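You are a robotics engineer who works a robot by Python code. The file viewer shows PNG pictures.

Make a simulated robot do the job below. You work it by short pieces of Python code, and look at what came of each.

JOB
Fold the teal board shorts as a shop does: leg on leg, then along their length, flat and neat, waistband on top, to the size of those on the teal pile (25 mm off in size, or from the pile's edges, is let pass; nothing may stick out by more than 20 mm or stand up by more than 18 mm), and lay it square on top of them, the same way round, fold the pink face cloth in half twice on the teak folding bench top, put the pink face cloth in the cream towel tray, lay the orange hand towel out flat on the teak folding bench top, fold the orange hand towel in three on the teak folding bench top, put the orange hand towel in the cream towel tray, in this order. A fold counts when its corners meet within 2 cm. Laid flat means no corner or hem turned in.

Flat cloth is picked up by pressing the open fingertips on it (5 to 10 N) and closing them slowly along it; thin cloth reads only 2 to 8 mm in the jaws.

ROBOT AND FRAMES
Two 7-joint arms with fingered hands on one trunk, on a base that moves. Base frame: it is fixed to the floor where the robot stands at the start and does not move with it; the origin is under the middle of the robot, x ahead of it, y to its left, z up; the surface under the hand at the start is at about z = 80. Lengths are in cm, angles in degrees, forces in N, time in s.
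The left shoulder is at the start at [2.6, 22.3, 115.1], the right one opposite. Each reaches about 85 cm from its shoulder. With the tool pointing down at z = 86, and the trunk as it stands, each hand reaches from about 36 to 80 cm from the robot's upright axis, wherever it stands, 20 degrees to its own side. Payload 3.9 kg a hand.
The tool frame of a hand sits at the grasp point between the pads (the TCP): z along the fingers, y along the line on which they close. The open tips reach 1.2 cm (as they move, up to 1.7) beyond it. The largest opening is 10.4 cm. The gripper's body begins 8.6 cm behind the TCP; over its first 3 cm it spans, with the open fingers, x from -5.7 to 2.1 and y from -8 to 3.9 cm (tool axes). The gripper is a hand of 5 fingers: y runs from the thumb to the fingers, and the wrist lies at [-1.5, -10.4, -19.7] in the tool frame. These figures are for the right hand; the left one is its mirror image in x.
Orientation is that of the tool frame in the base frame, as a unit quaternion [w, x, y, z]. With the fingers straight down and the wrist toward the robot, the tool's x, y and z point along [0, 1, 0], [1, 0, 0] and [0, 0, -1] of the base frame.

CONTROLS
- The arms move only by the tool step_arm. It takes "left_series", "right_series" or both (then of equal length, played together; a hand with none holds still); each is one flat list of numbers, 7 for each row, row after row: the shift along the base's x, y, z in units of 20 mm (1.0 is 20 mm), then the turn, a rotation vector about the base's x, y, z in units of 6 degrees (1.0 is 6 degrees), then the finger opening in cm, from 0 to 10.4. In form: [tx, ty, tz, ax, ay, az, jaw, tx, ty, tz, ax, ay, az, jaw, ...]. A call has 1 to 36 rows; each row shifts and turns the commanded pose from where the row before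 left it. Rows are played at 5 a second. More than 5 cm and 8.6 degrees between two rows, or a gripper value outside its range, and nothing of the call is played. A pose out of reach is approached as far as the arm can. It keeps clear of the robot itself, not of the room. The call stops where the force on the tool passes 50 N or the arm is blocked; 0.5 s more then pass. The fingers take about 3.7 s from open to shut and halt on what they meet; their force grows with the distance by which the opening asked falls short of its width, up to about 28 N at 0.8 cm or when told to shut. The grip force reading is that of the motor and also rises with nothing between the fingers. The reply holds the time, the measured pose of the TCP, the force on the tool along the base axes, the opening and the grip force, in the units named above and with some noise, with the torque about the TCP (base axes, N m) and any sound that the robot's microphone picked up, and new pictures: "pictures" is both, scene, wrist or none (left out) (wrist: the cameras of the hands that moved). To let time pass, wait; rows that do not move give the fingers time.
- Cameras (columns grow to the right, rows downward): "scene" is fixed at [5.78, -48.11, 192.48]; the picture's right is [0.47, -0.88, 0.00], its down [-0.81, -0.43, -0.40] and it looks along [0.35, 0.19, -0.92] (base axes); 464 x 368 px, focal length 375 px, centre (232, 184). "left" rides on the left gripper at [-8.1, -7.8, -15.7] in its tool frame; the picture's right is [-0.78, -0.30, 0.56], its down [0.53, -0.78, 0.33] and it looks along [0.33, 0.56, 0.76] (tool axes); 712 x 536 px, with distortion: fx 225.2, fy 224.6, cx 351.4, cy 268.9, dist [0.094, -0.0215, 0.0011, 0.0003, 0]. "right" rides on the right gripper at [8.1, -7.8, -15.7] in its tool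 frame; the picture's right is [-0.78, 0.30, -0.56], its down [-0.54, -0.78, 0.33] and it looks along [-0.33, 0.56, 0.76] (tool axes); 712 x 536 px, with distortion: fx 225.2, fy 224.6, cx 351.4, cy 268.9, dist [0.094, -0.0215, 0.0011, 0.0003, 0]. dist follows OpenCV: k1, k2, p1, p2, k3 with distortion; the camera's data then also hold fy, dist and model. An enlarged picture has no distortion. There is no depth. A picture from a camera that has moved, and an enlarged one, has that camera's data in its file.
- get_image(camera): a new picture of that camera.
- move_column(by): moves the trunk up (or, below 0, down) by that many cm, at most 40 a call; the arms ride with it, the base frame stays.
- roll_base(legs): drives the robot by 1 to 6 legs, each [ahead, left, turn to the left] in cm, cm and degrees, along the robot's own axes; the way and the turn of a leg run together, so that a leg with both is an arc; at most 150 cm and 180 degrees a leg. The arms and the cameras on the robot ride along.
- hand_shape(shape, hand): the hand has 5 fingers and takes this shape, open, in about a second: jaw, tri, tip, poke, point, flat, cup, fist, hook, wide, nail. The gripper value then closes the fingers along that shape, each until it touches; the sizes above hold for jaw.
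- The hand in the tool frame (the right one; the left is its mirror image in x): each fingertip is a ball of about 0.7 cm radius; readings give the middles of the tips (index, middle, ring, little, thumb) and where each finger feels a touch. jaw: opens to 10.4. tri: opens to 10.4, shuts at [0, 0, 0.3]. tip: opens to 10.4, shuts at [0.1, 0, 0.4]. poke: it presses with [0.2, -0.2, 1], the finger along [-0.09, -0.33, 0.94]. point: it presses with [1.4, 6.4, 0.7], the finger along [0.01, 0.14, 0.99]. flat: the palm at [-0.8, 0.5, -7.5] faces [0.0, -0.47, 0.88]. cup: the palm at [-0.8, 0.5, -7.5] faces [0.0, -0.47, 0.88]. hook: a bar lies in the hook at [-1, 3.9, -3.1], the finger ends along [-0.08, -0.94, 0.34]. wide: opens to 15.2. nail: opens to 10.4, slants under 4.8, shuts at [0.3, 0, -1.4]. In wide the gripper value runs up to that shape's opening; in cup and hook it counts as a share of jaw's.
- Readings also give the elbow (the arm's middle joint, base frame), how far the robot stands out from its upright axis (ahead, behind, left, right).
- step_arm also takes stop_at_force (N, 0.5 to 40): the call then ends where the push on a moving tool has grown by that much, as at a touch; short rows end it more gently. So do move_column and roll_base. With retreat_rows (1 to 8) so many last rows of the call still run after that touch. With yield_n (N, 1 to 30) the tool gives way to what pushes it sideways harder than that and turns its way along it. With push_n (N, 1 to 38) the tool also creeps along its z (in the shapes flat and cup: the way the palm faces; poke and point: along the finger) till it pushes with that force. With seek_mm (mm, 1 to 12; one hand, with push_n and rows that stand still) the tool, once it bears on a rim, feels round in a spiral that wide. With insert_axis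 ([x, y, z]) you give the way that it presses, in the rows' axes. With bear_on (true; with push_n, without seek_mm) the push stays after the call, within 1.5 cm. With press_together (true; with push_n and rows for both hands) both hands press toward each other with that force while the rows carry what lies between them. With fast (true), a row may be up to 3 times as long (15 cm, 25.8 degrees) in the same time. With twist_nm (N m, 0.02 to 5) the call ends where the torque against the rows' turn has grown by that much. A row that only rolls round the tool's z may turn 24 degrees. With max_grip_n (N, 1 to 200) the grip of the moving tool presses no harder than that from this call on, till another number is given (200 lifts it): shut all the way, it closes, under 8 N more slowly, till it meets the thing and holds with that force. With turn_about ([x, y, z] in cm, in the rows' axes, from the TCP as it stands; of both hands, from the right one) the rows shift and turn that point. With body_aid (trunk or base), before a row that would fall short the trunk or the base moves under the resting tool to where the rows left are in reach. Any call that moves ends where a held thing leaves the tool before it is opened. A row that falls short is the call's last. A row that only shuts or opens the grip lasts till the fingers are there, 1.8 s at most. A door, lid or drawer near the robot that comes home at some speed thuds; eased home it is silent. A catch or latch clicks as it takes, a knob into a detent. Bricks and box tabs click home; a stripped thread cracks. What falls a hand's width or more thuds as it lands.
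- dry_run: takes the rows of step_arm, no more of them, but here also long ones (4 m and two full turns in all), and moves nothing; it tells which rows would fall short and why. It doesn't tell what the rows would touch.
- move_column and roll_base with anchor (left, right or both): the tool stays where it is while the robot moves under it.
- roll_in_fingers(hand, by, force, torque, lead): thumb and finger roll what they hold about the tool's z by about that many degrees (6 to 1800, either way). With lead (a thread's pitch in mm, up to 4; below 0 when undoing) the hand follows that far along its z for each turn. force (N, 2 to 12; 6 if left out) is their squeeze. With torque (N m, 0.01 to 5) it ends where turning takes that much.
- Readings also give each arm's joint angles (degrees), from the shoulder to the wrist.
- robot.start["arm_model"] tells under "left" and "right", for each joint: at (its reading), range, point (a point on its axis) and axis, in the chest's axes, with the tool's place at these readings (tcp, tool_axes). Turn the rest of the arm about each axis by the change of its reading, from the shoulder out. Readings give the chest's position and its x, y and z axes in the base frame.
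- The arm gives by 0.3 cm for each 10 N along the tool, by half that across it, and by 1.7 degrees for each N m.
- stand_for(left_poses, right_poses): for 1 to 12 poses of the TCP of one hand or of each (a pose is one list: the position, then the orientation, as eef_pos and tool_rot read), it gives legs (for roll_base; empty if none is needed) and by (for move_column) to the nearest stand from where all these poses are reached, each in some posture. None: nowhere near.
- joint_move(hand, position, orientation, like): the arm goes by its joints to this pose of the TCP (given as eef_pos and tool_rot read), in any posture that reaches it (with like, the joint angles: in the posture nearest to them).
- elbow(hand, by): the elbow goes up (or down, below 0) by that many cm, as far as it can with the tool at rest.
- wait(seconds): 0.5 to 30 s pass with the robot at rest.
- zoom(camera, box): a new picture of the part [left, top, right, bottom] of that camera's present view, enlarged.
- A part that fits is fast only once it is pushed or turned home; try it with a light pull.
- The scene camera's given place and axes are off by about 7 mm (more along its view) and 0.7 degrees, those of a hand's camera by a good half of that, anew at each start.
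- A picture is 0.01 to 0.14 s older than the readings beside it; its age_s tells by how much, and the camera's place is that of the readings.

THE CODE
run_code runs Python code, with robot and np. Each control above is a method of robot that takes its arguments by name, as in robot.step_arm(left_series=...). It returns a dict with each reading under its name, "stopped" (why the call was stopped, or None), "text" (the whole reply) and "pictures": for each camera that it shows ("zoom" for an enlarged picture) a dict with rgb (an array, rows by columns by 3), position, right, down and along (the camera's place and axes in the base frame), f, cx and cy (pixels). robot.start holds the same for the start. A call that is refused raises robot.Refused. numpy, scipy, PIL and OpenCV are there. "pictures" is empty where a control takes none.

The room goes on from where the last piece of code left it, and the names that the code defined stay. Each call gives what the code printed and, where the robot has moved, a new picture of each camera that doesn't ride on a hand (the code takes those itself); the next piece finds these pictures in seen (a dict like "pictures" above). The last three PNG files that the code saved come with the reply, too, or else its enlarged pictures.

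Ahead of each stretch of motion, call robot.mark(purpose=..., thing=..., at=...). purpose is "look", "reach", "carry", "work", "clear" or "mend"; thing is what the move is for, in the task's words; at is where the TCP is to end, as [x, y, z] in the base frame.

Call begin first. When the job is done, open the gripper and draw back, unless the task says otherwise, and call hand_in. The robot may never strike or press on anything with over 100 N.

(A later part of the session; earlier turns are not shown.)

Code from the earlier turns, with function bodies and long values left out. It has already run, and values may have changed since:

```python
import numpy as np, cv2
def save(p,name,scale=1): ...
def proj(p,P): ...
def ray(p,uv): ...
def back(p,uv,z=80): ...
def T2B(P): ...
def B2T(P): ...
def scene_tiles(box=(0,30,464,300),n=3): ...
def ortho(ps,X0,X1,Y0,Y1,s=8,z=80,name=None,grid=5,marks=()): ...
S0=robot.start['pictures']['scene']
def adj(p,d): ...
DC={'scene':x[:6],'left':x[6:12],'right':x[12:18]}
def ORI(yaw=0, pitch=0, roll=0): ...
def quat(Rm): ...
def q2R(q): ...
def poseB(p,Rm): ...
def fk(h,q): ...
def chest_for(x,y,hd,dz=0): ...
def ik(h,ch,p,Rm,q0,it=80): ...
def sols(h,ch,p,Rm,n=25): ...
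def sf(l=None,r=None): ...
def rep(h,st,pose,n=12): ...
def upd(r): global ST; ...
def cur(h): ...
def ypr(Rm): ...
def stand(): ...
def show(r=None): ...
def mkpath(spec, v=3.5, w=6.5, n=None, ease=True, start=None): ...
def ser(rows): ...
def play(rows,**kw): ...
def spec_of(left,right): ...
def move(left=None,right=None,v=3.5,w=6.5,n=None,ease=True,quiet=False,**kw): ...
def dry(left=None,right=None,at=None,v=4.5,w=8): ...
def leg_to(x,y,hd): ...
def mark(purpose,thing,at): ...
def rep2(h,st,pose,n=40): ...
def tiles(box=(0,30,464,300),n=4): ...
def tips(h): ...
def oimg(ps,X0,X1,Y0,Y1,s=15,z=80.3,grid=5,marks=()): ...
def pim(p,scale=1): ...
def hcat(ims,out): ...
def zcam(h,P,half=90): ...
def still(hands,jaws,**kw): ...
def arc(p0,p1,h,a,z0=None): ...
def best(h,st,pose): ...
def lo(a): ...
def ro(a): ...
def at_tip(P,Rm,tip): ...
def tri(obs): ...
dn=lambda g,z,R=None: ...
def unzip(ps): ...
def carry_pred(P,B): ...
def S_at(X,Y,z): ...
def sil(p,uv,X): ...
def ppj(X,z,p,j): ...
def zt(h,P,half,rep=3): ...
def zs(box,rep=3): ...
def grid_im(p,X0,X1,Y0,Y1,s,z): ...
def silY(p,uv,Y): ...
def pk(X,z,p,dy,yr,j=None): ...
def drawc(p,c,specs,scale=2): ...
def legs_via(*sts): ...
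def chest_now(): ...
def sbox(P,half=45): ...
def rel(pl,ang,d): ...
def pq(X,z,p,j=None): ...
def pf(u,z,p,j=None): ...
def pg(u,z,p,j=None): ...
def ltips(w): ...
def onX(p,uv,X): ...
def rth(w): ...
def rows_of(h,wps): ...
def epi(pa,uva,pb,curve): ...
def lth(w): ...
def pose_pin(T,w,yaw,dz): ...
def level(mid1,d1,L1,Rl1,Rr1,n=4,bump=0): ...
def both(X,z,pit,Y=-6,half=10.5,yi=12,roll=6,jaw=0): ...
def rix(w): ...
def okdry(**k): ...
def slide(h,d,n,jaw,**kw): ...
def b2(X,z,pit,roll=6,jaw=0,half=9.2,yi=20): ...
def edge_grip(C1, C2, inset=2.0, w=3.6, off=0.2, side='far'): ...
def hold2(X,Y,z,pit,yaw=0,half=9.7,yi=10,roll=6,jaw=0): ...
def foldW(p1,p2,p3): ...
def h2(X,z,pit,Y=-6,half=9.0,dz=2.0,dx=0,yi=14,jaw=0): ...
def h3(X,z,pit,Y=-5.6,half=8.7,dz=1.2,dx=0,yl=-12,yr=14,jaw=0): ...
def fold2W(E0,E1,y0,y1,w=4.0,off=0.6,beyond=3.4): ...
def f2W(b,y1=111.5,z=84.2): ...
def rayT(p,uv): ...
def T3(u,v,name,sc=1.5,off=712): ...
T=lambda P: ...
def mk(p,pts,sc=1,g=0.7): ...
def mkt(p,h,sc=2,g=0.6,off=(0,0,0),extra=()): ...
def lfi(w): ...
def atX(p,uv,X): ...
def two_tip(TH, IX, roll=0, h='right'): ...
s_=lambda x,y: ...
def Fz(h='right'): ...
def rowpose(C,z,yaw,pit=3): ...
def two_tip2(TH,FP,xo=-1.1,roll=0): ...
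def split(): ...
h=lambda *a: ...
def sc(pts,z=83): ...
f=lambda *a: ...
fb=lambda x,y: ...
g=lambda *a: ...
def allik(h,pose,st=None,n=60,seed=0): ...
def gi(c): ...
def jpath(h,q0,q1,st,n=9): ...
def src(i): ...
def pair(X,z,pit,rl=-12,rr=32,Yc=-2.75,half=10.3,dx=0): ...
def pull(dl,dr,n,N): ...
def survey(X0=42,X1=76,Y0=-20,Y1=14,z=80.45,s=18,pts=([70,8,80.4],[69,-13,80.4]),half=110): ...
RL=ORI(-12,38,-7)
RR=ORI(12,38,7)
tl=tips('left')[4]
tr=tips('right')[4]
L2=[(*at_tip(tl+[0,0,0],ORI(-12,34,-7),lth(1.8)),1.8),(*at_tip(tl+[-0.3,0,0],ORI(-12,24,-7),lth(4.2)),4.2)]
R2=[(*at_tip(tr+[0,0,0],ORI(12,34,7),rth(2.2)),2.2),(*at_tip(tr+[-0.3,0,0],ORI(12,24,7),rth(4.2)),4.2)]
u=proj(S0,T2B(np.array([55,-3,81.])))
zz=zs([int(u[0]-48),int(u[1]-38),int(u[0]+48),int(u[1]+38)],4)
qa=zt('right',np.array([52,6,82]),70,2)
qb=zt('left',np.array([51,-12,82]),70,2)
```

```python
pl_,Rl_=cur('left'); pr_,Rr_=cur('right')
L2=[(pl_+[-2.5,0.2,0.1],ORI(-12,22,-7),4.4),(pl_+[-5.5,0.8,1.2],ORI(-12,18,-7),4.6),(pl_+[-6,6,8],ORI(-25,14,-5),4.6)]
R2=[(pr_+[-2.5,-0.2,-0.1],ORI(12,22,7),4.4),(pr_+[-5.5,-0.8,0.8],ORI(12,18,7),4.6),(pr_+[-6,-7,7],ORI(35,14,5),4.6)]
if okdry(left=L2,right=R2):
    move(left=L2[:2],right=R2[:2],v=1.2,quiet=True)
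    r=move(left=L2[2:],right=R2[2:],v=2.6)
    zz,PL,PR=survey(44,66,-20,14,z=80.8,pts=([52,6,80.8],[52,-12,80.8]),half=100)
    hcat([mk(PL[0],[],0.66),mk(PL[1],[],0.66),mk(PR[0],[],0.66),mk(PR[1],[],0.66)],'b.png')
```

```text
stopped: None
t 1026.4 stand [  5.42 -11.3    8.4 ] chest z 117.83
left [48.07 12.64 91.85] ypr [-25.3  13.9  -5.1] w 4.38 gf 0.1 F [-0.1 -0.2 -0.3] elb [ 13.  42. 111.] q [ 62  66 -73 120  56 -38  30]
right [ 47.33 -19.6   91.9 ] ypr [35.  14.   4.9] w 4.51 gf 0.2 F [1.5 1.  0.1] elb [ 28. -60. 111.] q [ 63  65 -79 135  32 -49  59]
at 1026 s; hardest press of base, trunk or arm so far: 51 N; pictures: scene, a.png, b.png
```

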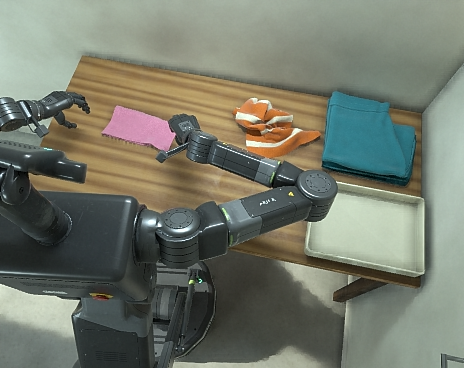

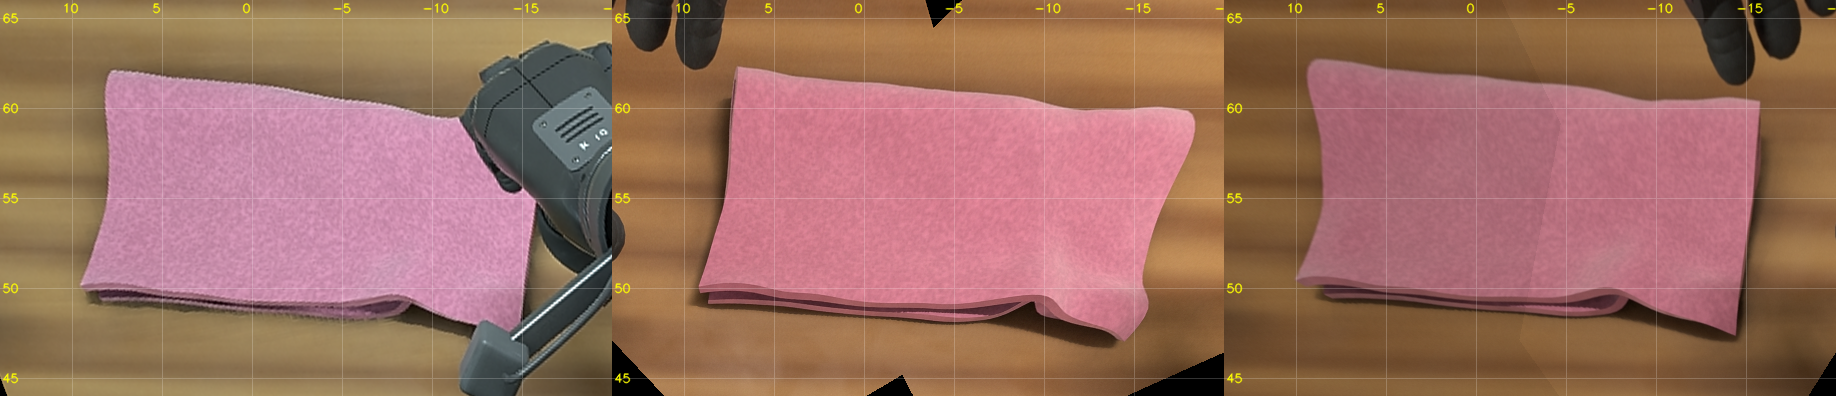

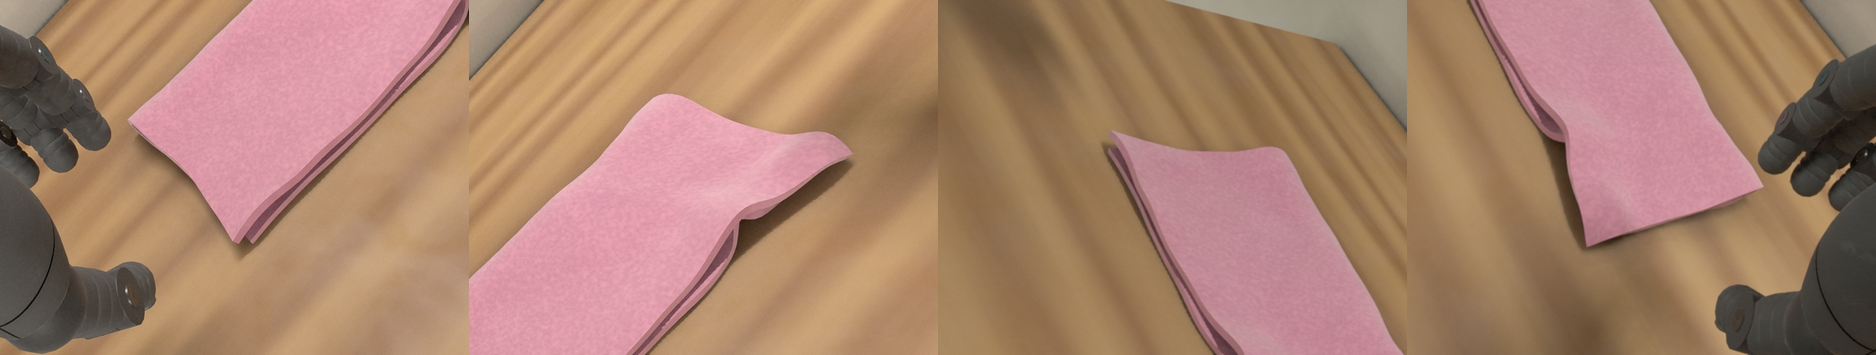

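```python
k=0.66
print('BR',tri([(PL[1],np.array((382,154))/k),(PR[1],np.array((179,245))/k)]))
print('AR',tri([(PL[0],np.array((235,240))/k),(PR[0],np.array((174,131))/k)]))
print('AL',tri([(PL[0],np.array((249,241))/k),(PR[0],np.array((170,146))/k)]))
qa=zt('left',np.array([48.5,-13,81]),40,3); qb=zt('right',np.array([49,-13,81]),55,3)
qc=zt('left',np.array([50,9,81]),45,3); qd=zt('right',np.array([50,9,81]),35,3)
hcat([mk(qa,[],1,0.6),mk(qb,[],1,0.6)],'a.png'); hcat([mk(qc,[],1,0.6),mk(qd,[],1,0.6)],'b.png')
```

```text
BR (array([ 47.17, -14.33,  80.98]), [3.3, 3.0])
AR (array([49.85,  9.1 , 81.45]), [5.0, 4.2])
AL (array([49.59,  8.64, 80.74]), [3.3, 2.7])
at 1026 s; hardest press of base, trunk or arm so far: 51 N; pictures: a.png, b.png
```

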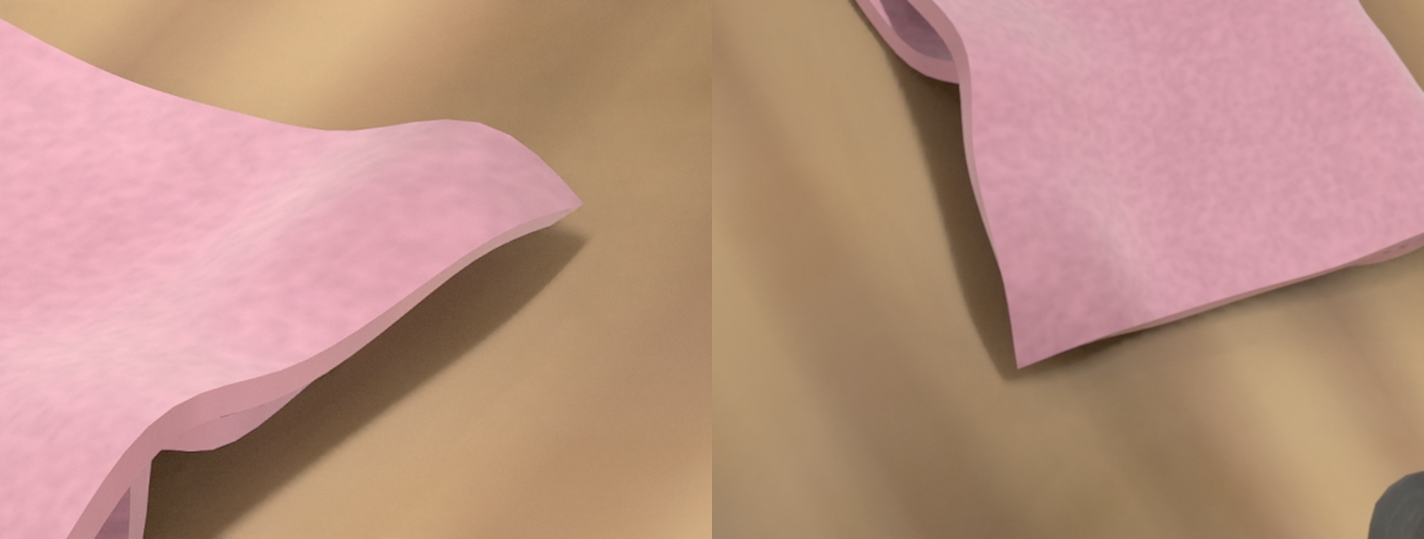

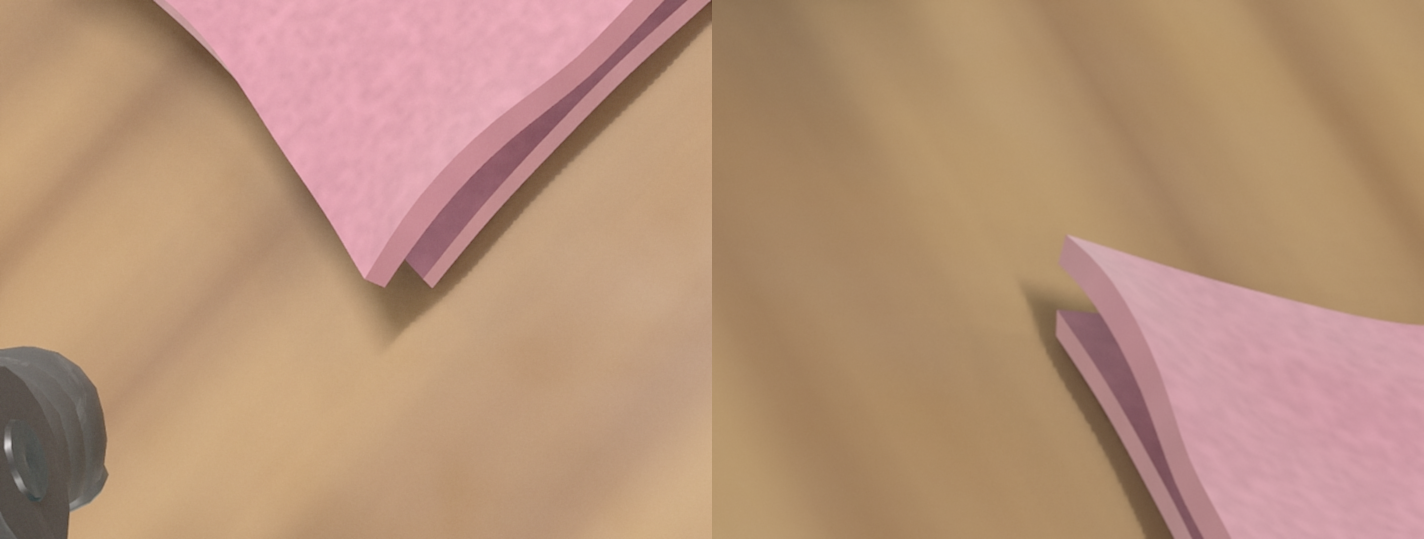

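```python
RR=ORI(86,-5,3); wj=3.7
g=at_tip([54.9,8.55,81.25],RR,lfi(wj)); print(g[0])
mark('reach','pink face cloth: left end, for the second fold',g[0])
R2=[((51,-6,90),ORI(62,4,4),4.0),(g[0]+[0,-0.5,3.5],RR,wj),(g[0]+[0,0,0.5],RR,wj)]
L2=[((46,19,92),ORI(-30,18,-4),4.6),((44,23,91),ORI(-36,22,-3),4.6),((44,23,91),ORI(-36,22,-3),4.6)]
fut=[((54.5,-2,90),ORI(86,20,3),0),((53.1,-12,83.8),ORI(86,38,3),0)]
print(okdry(left=L2+[L2[-1]]*2,right=R2+fut))
```

```text
[54.74  6.05 81.84]
True
at 1026 s; hardest press of base, trunk or arm so far: 51 N; pictures: scene
```

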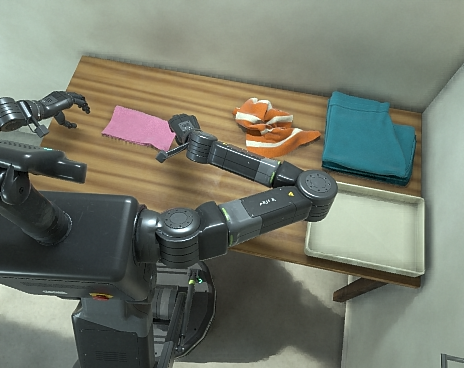

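```python
r=move(left=L2,right=R2,v=2.6,w=7.5)
qa=zt('left',np.array([54.5,7,81]),75,2); qb=zt('right',np.array([54.5,7,81]),110,2); z1=sbox(np.array([52,-12,81.]),39)
hcat([mk(qa,[],1,0.7),mk(qb,[],1,0.7),mk(z1,[],1)],'a.png'); print(tips('right').round(2))
```

```text
stopped: None
t 1030.4 stand [  5.42 -11.3    8.4 ] chest z 117.83
left [43.97 22.97 91.02] ypr [-36.   22.   -2.9] w 4.38 gf 0.0 F [-0.1 -0.3 -0.1] elb [  4.  44. 115.] q [ 53  84 -72 113 123 -20 -48]
right [54.76  6.01 82.39] ypr [86.1 -5.1  2.8] w 3.87 gf 0.0 F [0.8 0.8 0.2] elb [ 42. -29. 108.] q [ 74   4 -87  59  91 -54 -28]
[[54.29  8.51 81.87]
 [56.05  8.52 81.64]
 [57.76  8.3  81.98]
 [59.26  8.54 83.12]
 [54.56  3.22 82.42]]
at 1030 s; hardest press of base, trunk or arm so far: 51 N; pictures: scene, a.png
```

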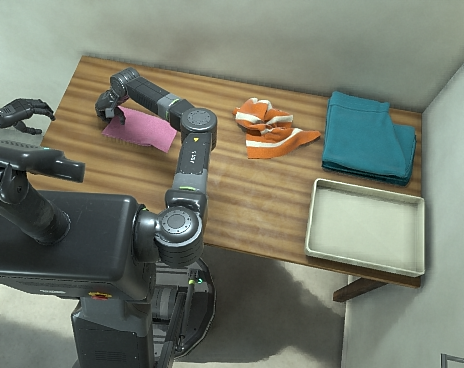

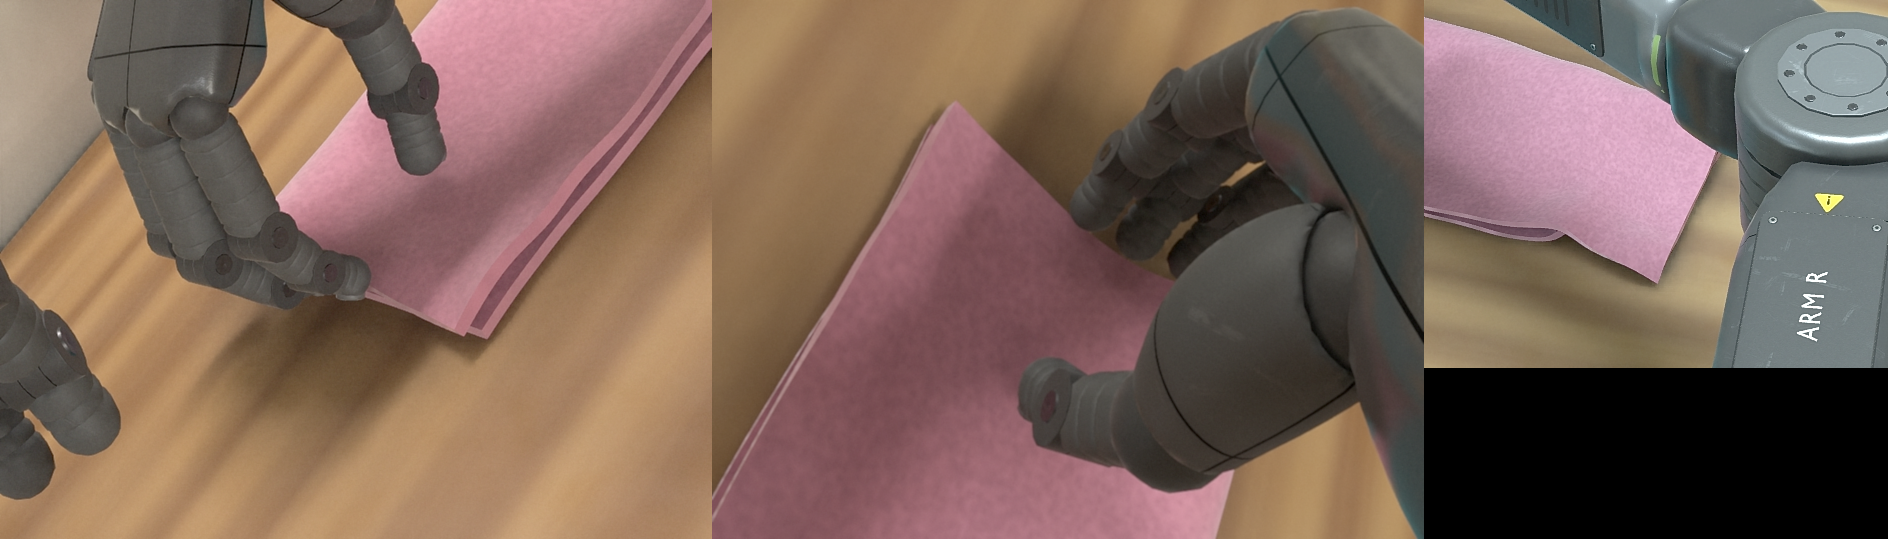

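```python
move(right=[(cur('right')[0]+[0,0.1,-0.7],None,wj)],n=2,quiet=True)
r=still(['right'],[wj]*3,push_n=6); print(tips('right').round(2))
r=still(['right'],list(np.linspace(wj,0,8))+[0],push_n=6,max_grip_n=12); show(r); print(tips('right').round(2))
qa=zt('left',np.array([54.5,6,81.5]),70,2); qb=zt('right',np.array([54.5,6,81]),110,2); z1=sbox(np.array([54,-3,81.]),45)
hcat([mk(qa,[],1,0.7),mk(qb,[],1,0.7),mk(z1,[],1)],'a.png')
```

```text
[[54.33  8.63 81.18]
 [56.09  8.64 80.95]
 [57.8   8.42 81.29]
 [59.3   8.66 82.43]
 [54.62  3.6  81.55]]
stopped: None
t 1035.0 stand [  5.41 -11.31   8.4 ] chest z 117.83
left [43.93 22.96 91.04] ypr [-36.   22.   -2.9] w 4.38 gf 0.1 F [-0.1 -0.3 -0.2] elb [  4.  44. 115.] q [ 53  84 -72 113 123 -20 -49]
right [54.8   6.13 81.35] ypr [86.  -5.2  2.8] w 1.86 gf 12.1 F [ 1.7 -0.2  5.9] elb [ 41. -29. 107.] q [ 73   3 -87  57  91 -53 -29]
[[54.25  7.56 80.91]
 [55.95  7.63 80.9 ]
 [57.61  7.24 81.08]
 [59.19  7.28 82.23]
 [54.6   5.25 81.32]]
at 1035 s; hardest press of base, trunk or arm so far: 51 N; pictures: scene, a.png
```

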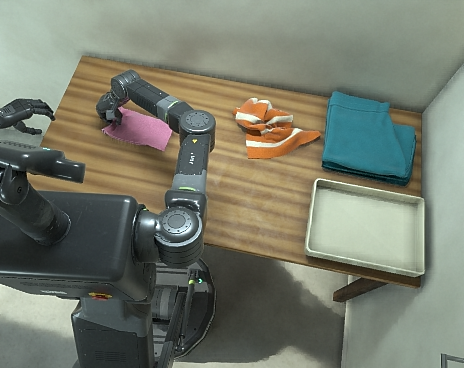

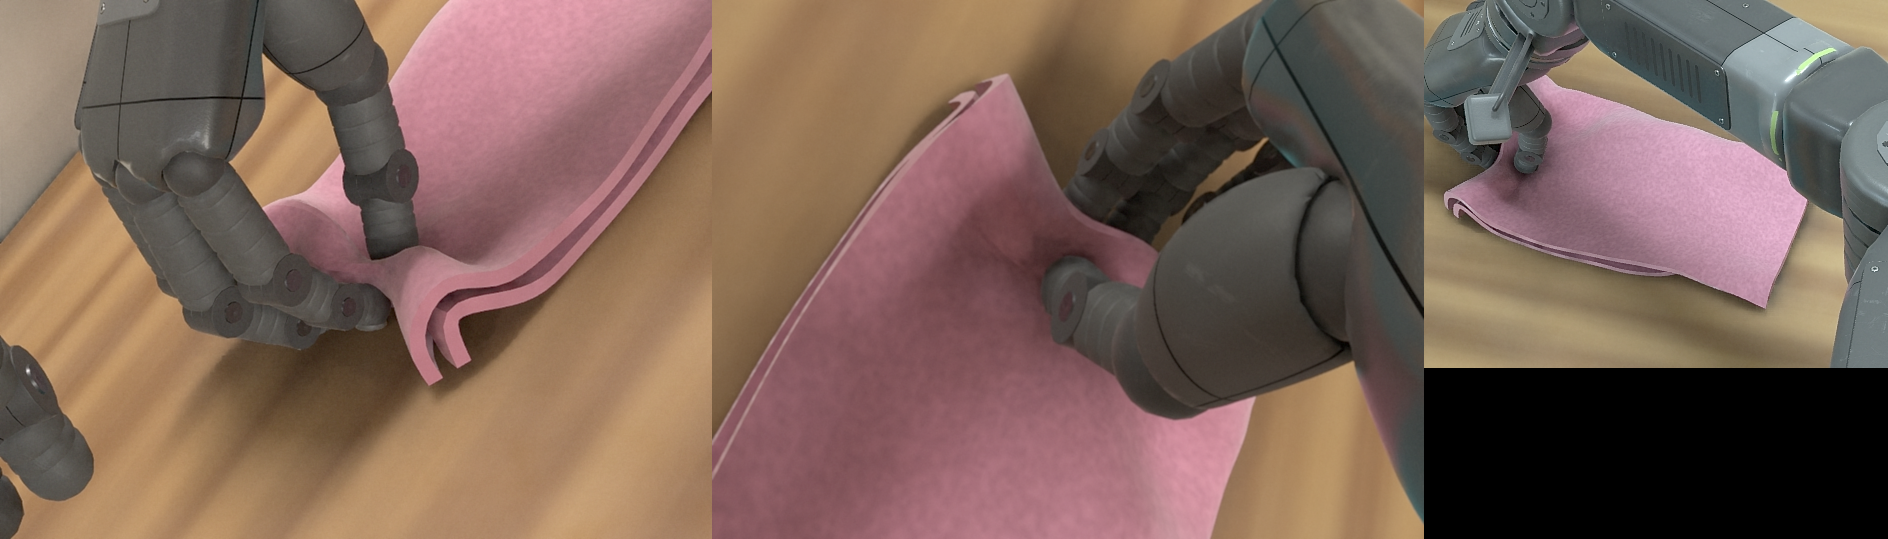

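```python
u=proj(S0,T2B(np.array([54,-3,81.]))); zz=zs([int(u[0]-48),int(u[1]-38),int(u[0]+48),int(u[1]+38)],4)
qa=zt('left',np.array([53,-11,81]),40,3)
hcat([oimg([zz],44,66,-19,14,s=24,z=80.9),mk(qa,[],1,0.7)],'a.png')
```

```text
at 1035 s; hardest press of base, trunk or arm so far: 51 N; pictures: a.png
```

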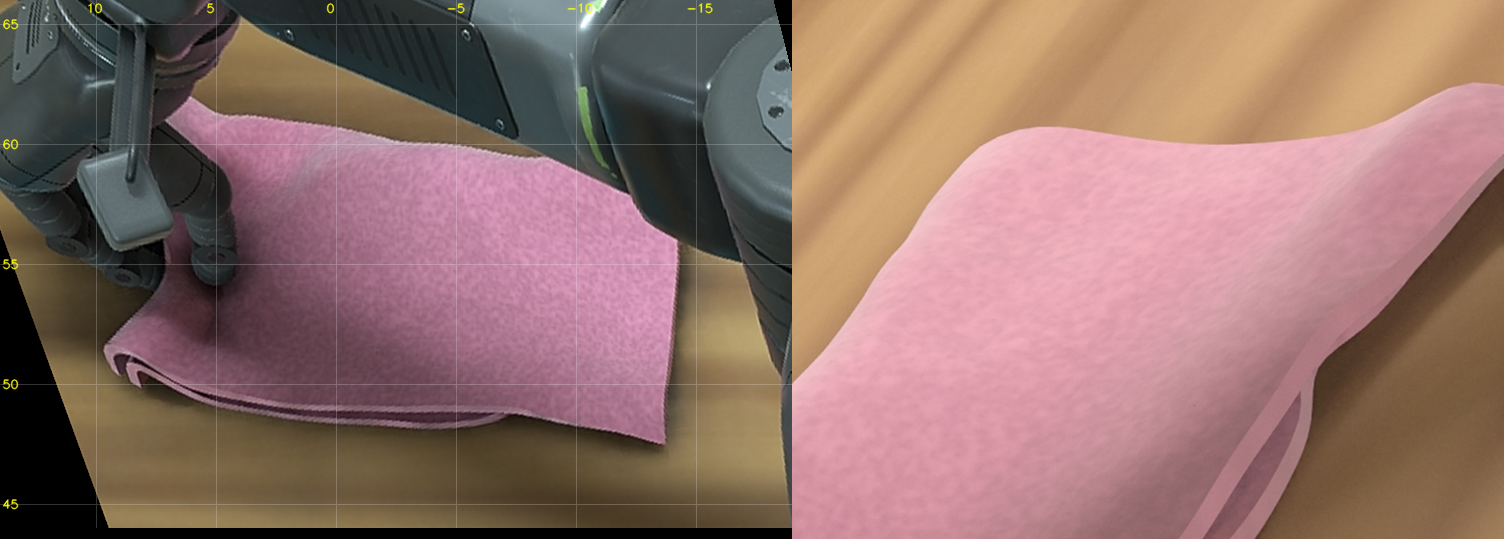

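```python
mark('work','pink face cloth: second fold',(53.4,-10.9,84))
R2=[((54.7,5.2,85),ORI(86,0,3),0),((54.4,1.5,88.6),ORI(86,14,3),0),((54.0,-4,89.0),ORI(86,30,3),0),((53.7,-7.5,87.6),ORI(86,40,3),0)]
L2=[((44,21,91),None,None),((44,19,90.5),None,None),((44,17,90),None,None),((44,15,89),ORI(-45,28,-3),None)]
if okdry(left=L2,right=R2):
    r=move(left=L2,right=R2,v=1.4,w=4)
    qa=zt('left',np.array([53,-6,83]),75,2); qb=zt('right',np.array([53,-7,83]),150,2); z1=sbox(np.array([54,-7,82.]),39)
    hcat([mk(qa,[],1,0.7),mk(qb,[],1,0.7),mk(z1,[],1)],'a.png')
```

```text
stopped: None
t 1039.0 stand [  5.42 -11.3    8.4 ] chest z 117.82
left [44.12 15.04 89.06] ypr [-44.7  27.7  -3.2] w 4.38 gf 0.0 F [ 0.3 -0.2 -0.2] elb [  7.  43. 111.] q [ 48  76 -70 114 129 -17 -62]
right [53.56 -7.59 87.33] ypr [86.3 40.2  2.9] w 1.76 gf 12.0 F [ 1.   0.7 -0.3] elb [ 32. -48.  98.] q [ 43  36 -53  84 126 -46 -77]
at 1039 s; hardest press of base, trunk or arm so far: 51 N; pictures: scene, a.png
```

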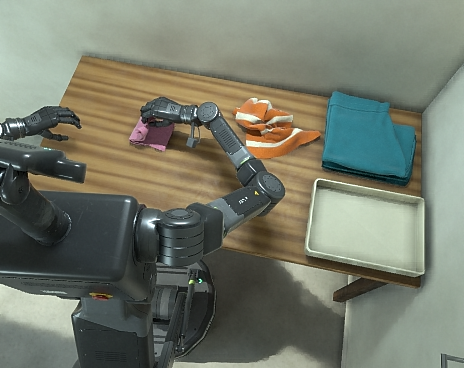

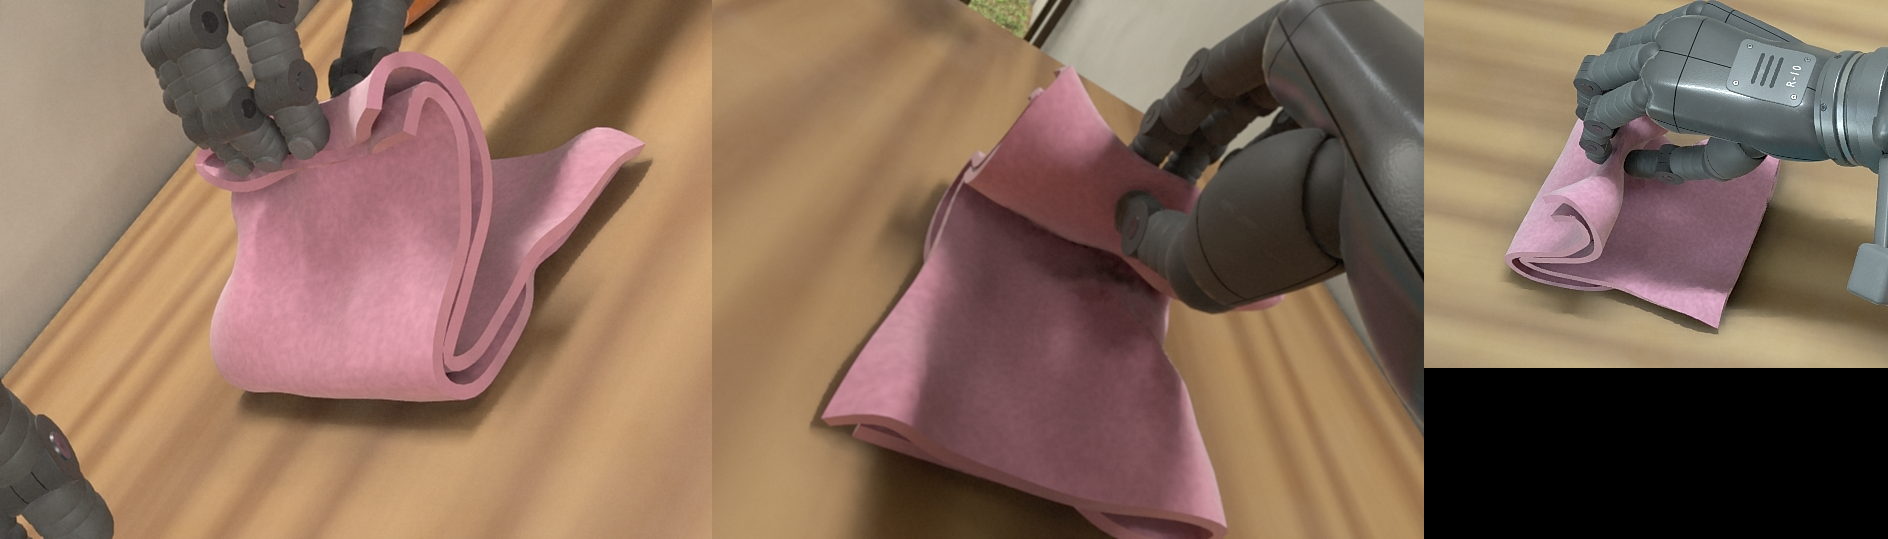

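```python
print('BR',tri([(qa,(644,146)),(qb,(114,415))]))
for z in (80.5,80.8,81.1): print('BL',z,B2T(back(qb,(143,434),z)),'BR',B2T(back(qb,(112,421),z)))
print('AR',tri([(qa,(366,140)),(z1,(1551-1424,200))]),'AL',tri([(qa,(411,136)),(z1,(1557-1424,216))]))
print('crease near out',tri([(qa,(440,372)),(z1,(1506-1424,258))]))
u=proj(S0,T2B(np.array([54,-8,81.]))); zz=zs([int(u[0]-39),int(u[1]-31),int(u[0]+39),int(u[1]+31)],4)
qc=zt('right',np.array([48,-13.5,81]),45,3)
hcat([oimg([zz],44,64,-19,3,s=28,z=81),mk(qc,[],1,0.6)],'a.png')
```

```text
BR (array([ 47.27, -13.12,  80.91]), [10.5, 15.2])
BL 80.5 [[ 48.47 -12.88  80.5 ]] BR [[ 47.64 -12.79  80.5 ]]
BL 80.8 [[ 48.4  -13.11  80.8 ]] BR [[ 47.6  -13.02  80.8 ]]
BL 81.1 [[ 48.33 -13.34  81.1 ]] BR [[ 47.55 -13.25  81.1 ]]
AR (array([49.68, -4.98, 87.96]), [2.2, 1.1]) AL (array([48.86, -5.5 , 87.47]), [8.4, 4.3])
crease near out (array([48.57, -1.27, 82.06]), [6.6, 3.3])
at 1039 s; hardest press of base, trunk or arm so far: 51 N; pictures: a.png
```

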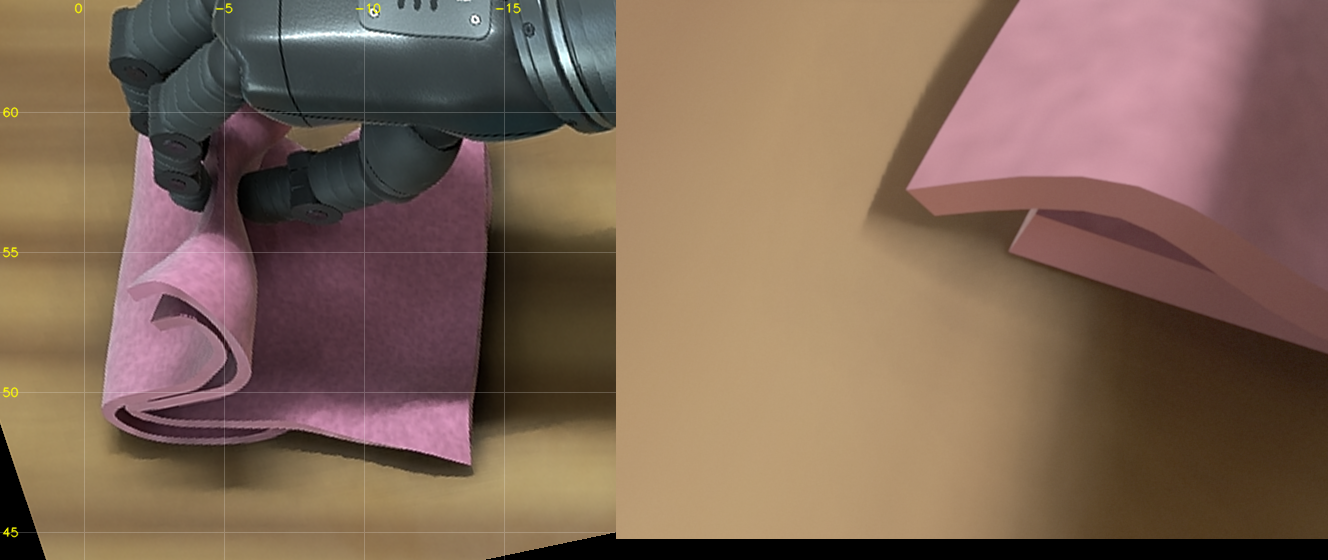

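```python
R2=[((53.35,-9.7,86.0),ORI(86,42,3),0),((53.15,-10.7,84.2),ORI(86,40,3),0)]
r=move(right=R2,v=0.9,w=4)
qa=zt('left',np.array([52,-8,82.5]),60,2); qb=zt('right',np.array([52,-11,82]),150,2)
u=proj(S0,T2B(np.array([54,-8,81.]))); zz=zs([int(u[0]-39),int(u[1]-31),int(u[0]+39),int(u[1]+31)],4)
hcat([mk(qa,[],0.9,0.7),mk(qb,[],0.9,0.7),oimg([zz],44,64,-19,3,s=26,z=81.5)],'a.png')
```

```text
stopped: None
t 1040.8 stand [  5.42 -11.3    8.4 ] chest z 117.82
left [44.11 15.   89.05] ypr [-44.8  27.6  -3.3] w 4.38 gf 0.2 F [ 0.2 -0.4 -0.1] elb [  7.  43. 111.] q [ 48  75 -70 114 129 -17 -62]
right [ 53.21 -10.72  84.28] ypr [86.3 40.1  2.9] w 1.76 gf 12.5 F [1.4 1.  0.3] elb [ 30. -49.  97.] q [ 38  38 -50  82 128 -50 -84]
at 1041 s; hardest press of base, trunk or arm so far: 51 N; pictures: scene, a.png
```

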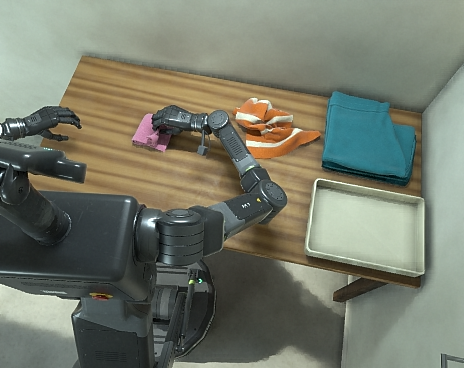

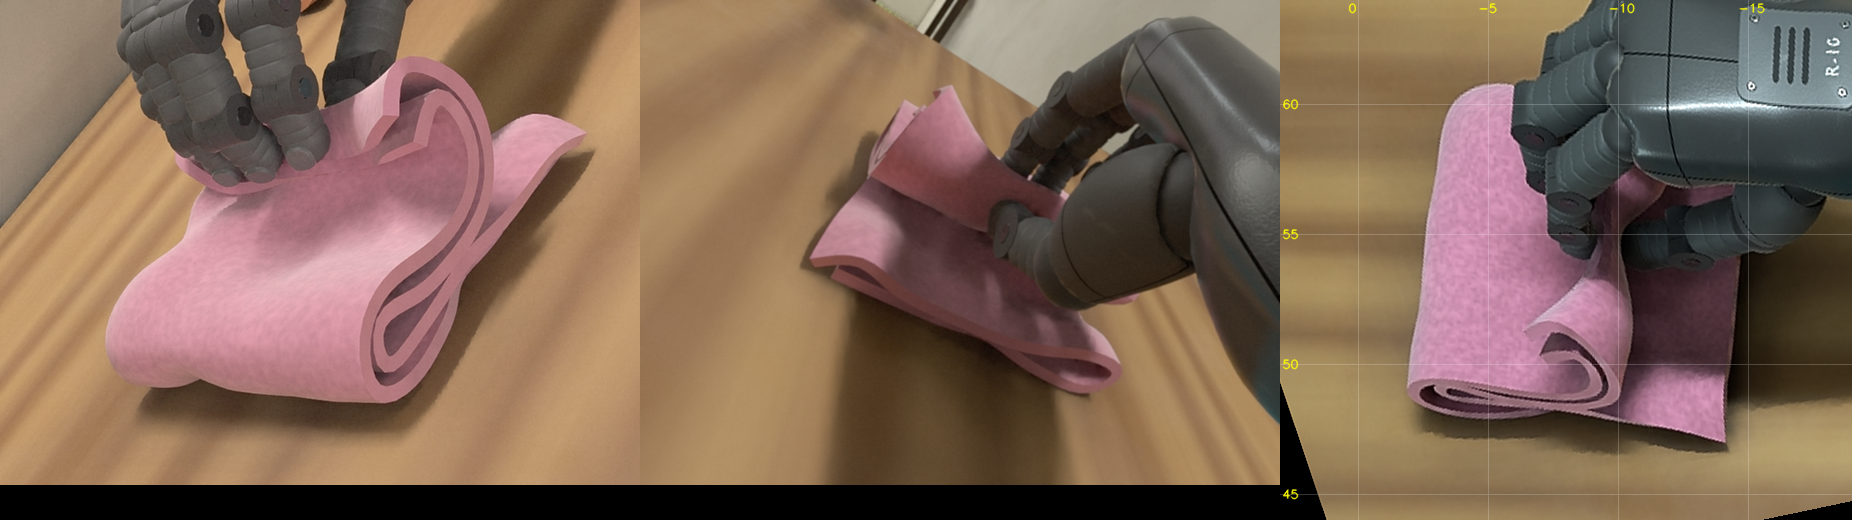

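```python
r=move(right=[((53.1,-11.3,84.1),ORI(86,40,3),0)],n=2,quiet=True)
mark('clear','pink face cloth',(53,-15,85))
tr=tips('right')[4]; print(tr)
R2=[(*at_tip(tr+[0,0,0],ORI(86,35,3),rth(3.0)),3.0),(*at_tip(tr+[0,-0.4,0],ORI(86,26,3),rth(5.0)),5.0)]
r=move(right=R2,n=8,ease=False)
qa=zt('left',np.array([52,-9,82.5]),60,2); qb=zt('right',np.array([52,-11,82]),150,2)
u=proj(S0,T2B(np.array([54,-8,81.]))); zz=zs([int(u[0]-39),int(u[1]-31),int(u[0]+39),int(u[1]+31)],4)
hcat([mk(qa,[],0.9,0.7),mk(qb,[],0.9,0.7),oimg([zz],44,64,-19,3,s=26,z=81.5)],'a.png')
```

```text
[ 52.82 -11.65  83.69]
stopped: None
t 1044.1 stand [  5.42 -11.3    8.4 ] chest z 117.81
left [44.13 15.01 89.04] ypr [-44.7  27.7  -3.2] w 4.38 gf 0.0 F [ 0.  -0.2  0.1] elb [  7.  43. 111.] q [ 48  76 -70 114 129 -17 -62]
right [53.06 -9.21 85.36] ypr [86.  26.   3.1] w 4.86 gf 0.1 F [ 1.1  0.6 -0.2] elb [ 34. -50. 101.] q [ 51  40 -63  88 112 -44 -60]
at 1044 s; hardest press of base, trunk or arm so far: 51 N; pictures: scene, a.png
```

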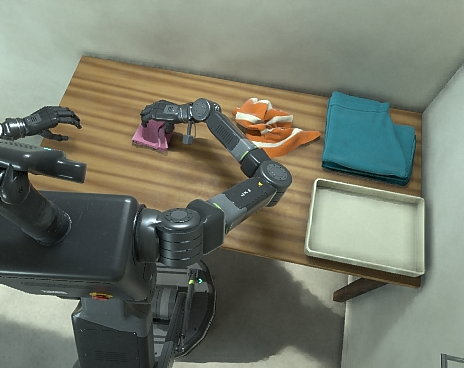

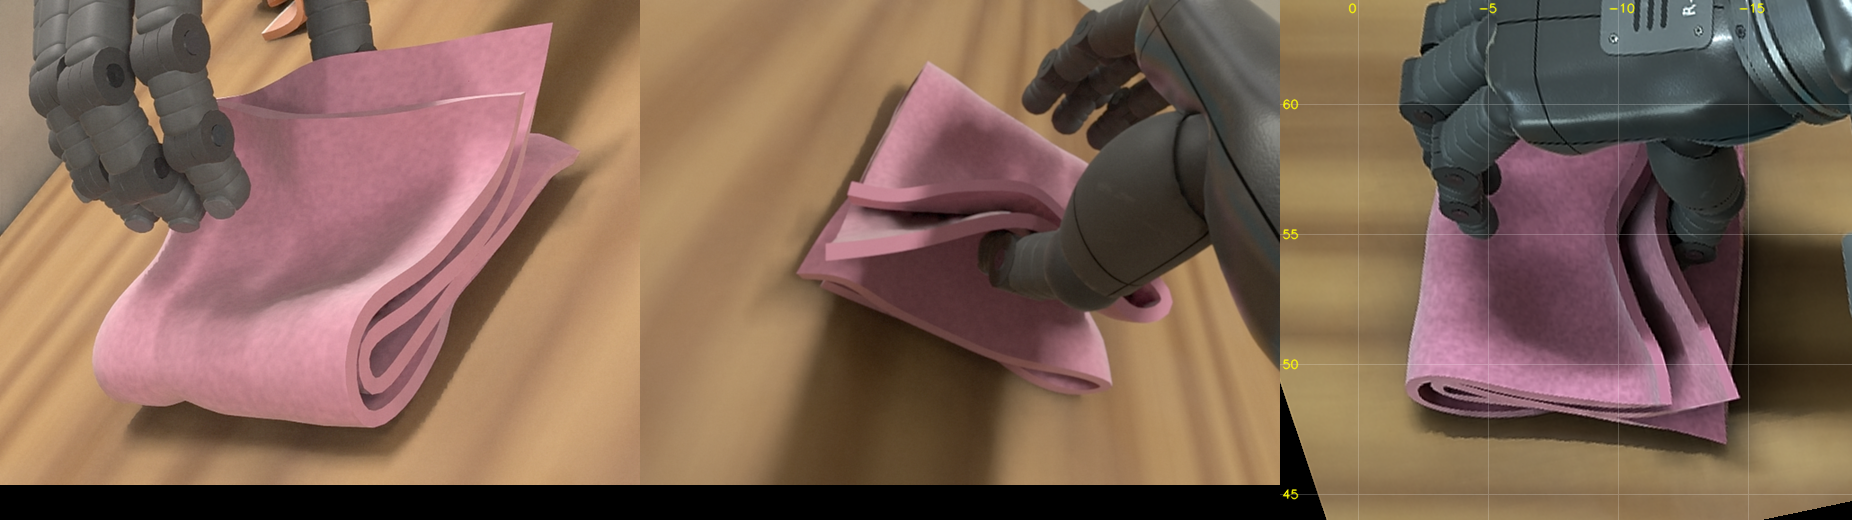

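```python
k=0.9
AR,e=tri([(qa,np.array((551,25))/k),(qb,np.array((188,252))/k)]); print('AR',AR,e)
AL,e=tri([(qa,np.array((523,94))/k),(qb,np.array((211,192))/k)]); print('AL',AL,e,np.linalg.norm(AR-AL))
print('BR',tri([(qa,np.array((578,154))/k),(qb,np.array((158,273))/k)]))
q1=zt('left',np.array([48.5,-7.5,82.5]),42,3); q2=zt('right',np.array([52,-12,83]),95,3)
hcat([mk(q1,[],1.3,0.7),mk(q2,[],1.3,0.7)],'a.png')
zz2=sbox(np.array([52,-8,82.]),39); hcat([mk(zz2,[],2.5,0.8)],'b.png')
```

```text
AR [ 47.04 -14.69  84.35] [11.5, 12.2]
AL [ 47.13 -12.16  83.83] [12.0, 10.6] 2.5837242863407273
BR (array([ 47.07, -13.35,  80.88]), [11.4, 10.4])
at 1044 s; hardest press of base, trunk or arm so far: 51 N; pictures: a.png, b.png
```

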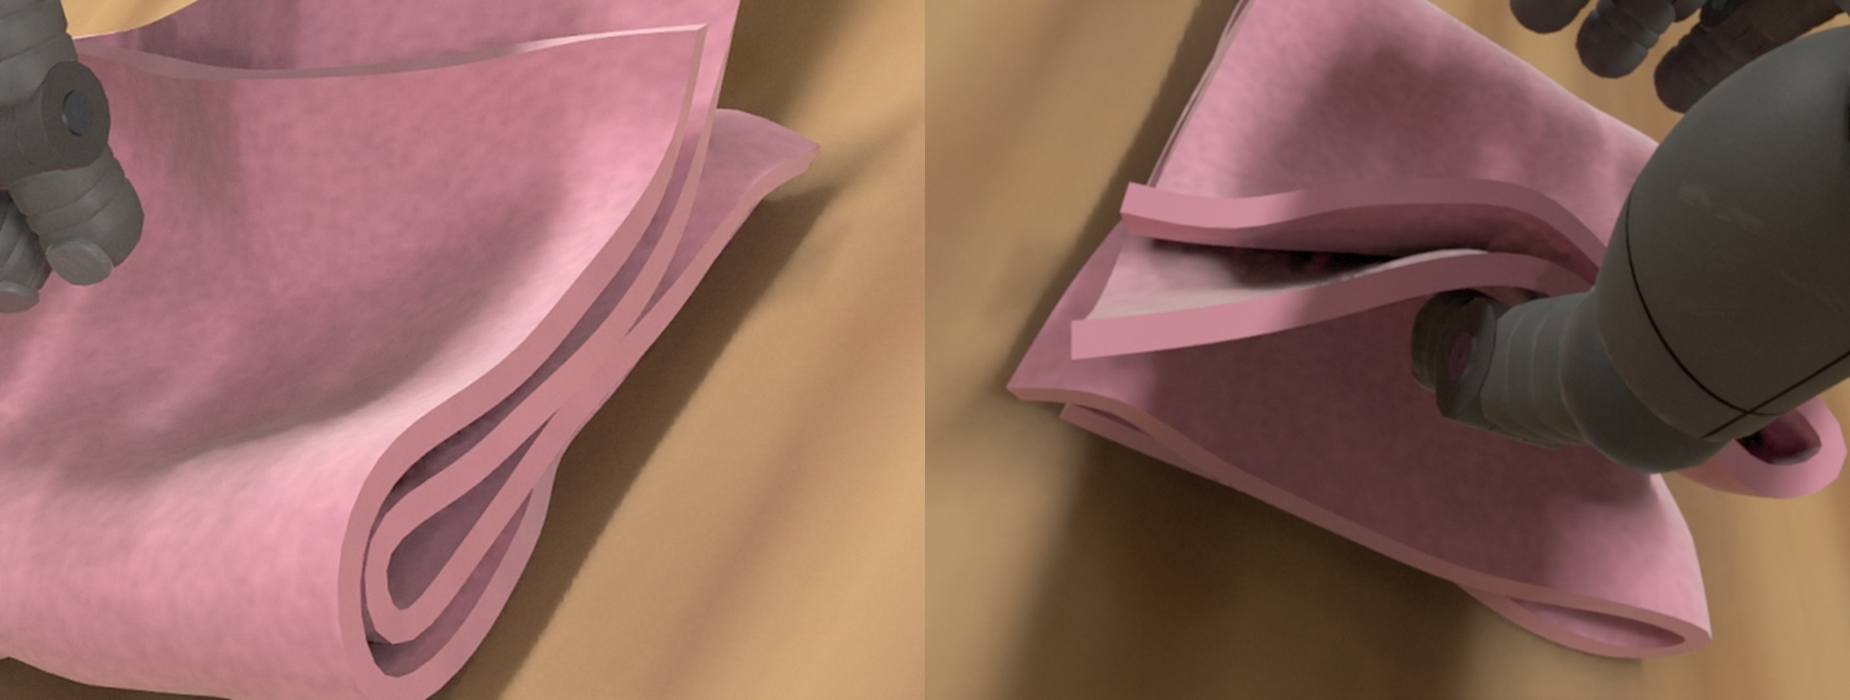

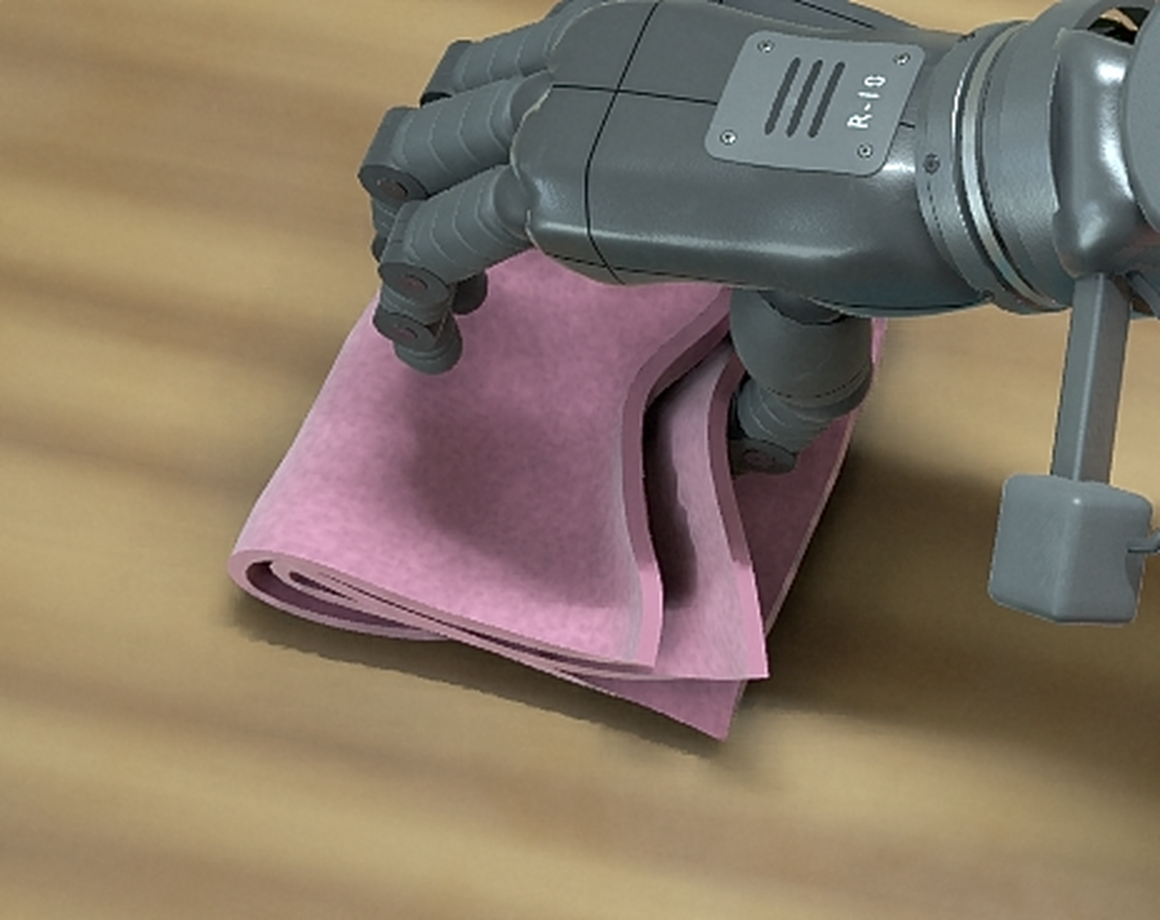

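```python
mark('mend','pink face cloth: turn the strip over and refold',(53,-8,101))
tr=tips('right')[4]; print(tr)
T1=np.array([53.1,-11.5,83.25]); T2=np.array([53.15,-10.9,83.2])
R2=[(*at_tip(T1,ORI(86,24,3),rth(3.2)),3.2),(*at_tip(T2,ORI(86,22,3),rth(1.4)),1.4),(*at_tip(T2,ORI(86,22,3),rth(0.8)),0)]
r=move(right=R2,n=9,ease=False,max_grip_n=11,quiet=True); r=still(['right'],[0,0]); show(r); print(tips('right').round(2))
qa=zt('left',np.array([52,-9,83]),60,2); qb=zt('right',np.array([52,-11,83]),130,2); z1=sbox(np.array([52,-8,82.]),39)
hcat([mk(qa,[],1,0.7),mk(qb,[],1,0.7),mk(z1,[],1)],'a.png')
```

```text
[ 52.85 -12.    83.67]
stopped: None
t 1047.2 stand [  5.42 -11.3    8.4 ] chest z 117.81
left [44.11 15.01 89.04] ypr [-44.7  27.7  -3.2] w 4.38 gf 0.0 F [ 0.  -0.2  0.2] elb [  7.  43. 111.] q [ 48  76 -70 114 129 -17 -62]
right [53.18 -9.86 83.9 ] ypr [86.1 21.8  2.8] w 0.0 gf 11.2 F [0.7 0.6 0.3] elb [ 34. -49. 101.] q [ 52  40 -65  88 109 -45 -58]
[[ 52.5   -9.05  83.65]
 [ 54.31  -9.06  83.55]
 [ 55.93 -10.03  83.78]
 [ 57.44 -10.35  84.91]
 [ 53.2  -10.66  83.06]]
at 1047 s; hardest press of base, trunk or arm so far: 51 N; pictures: scene, a.png
```

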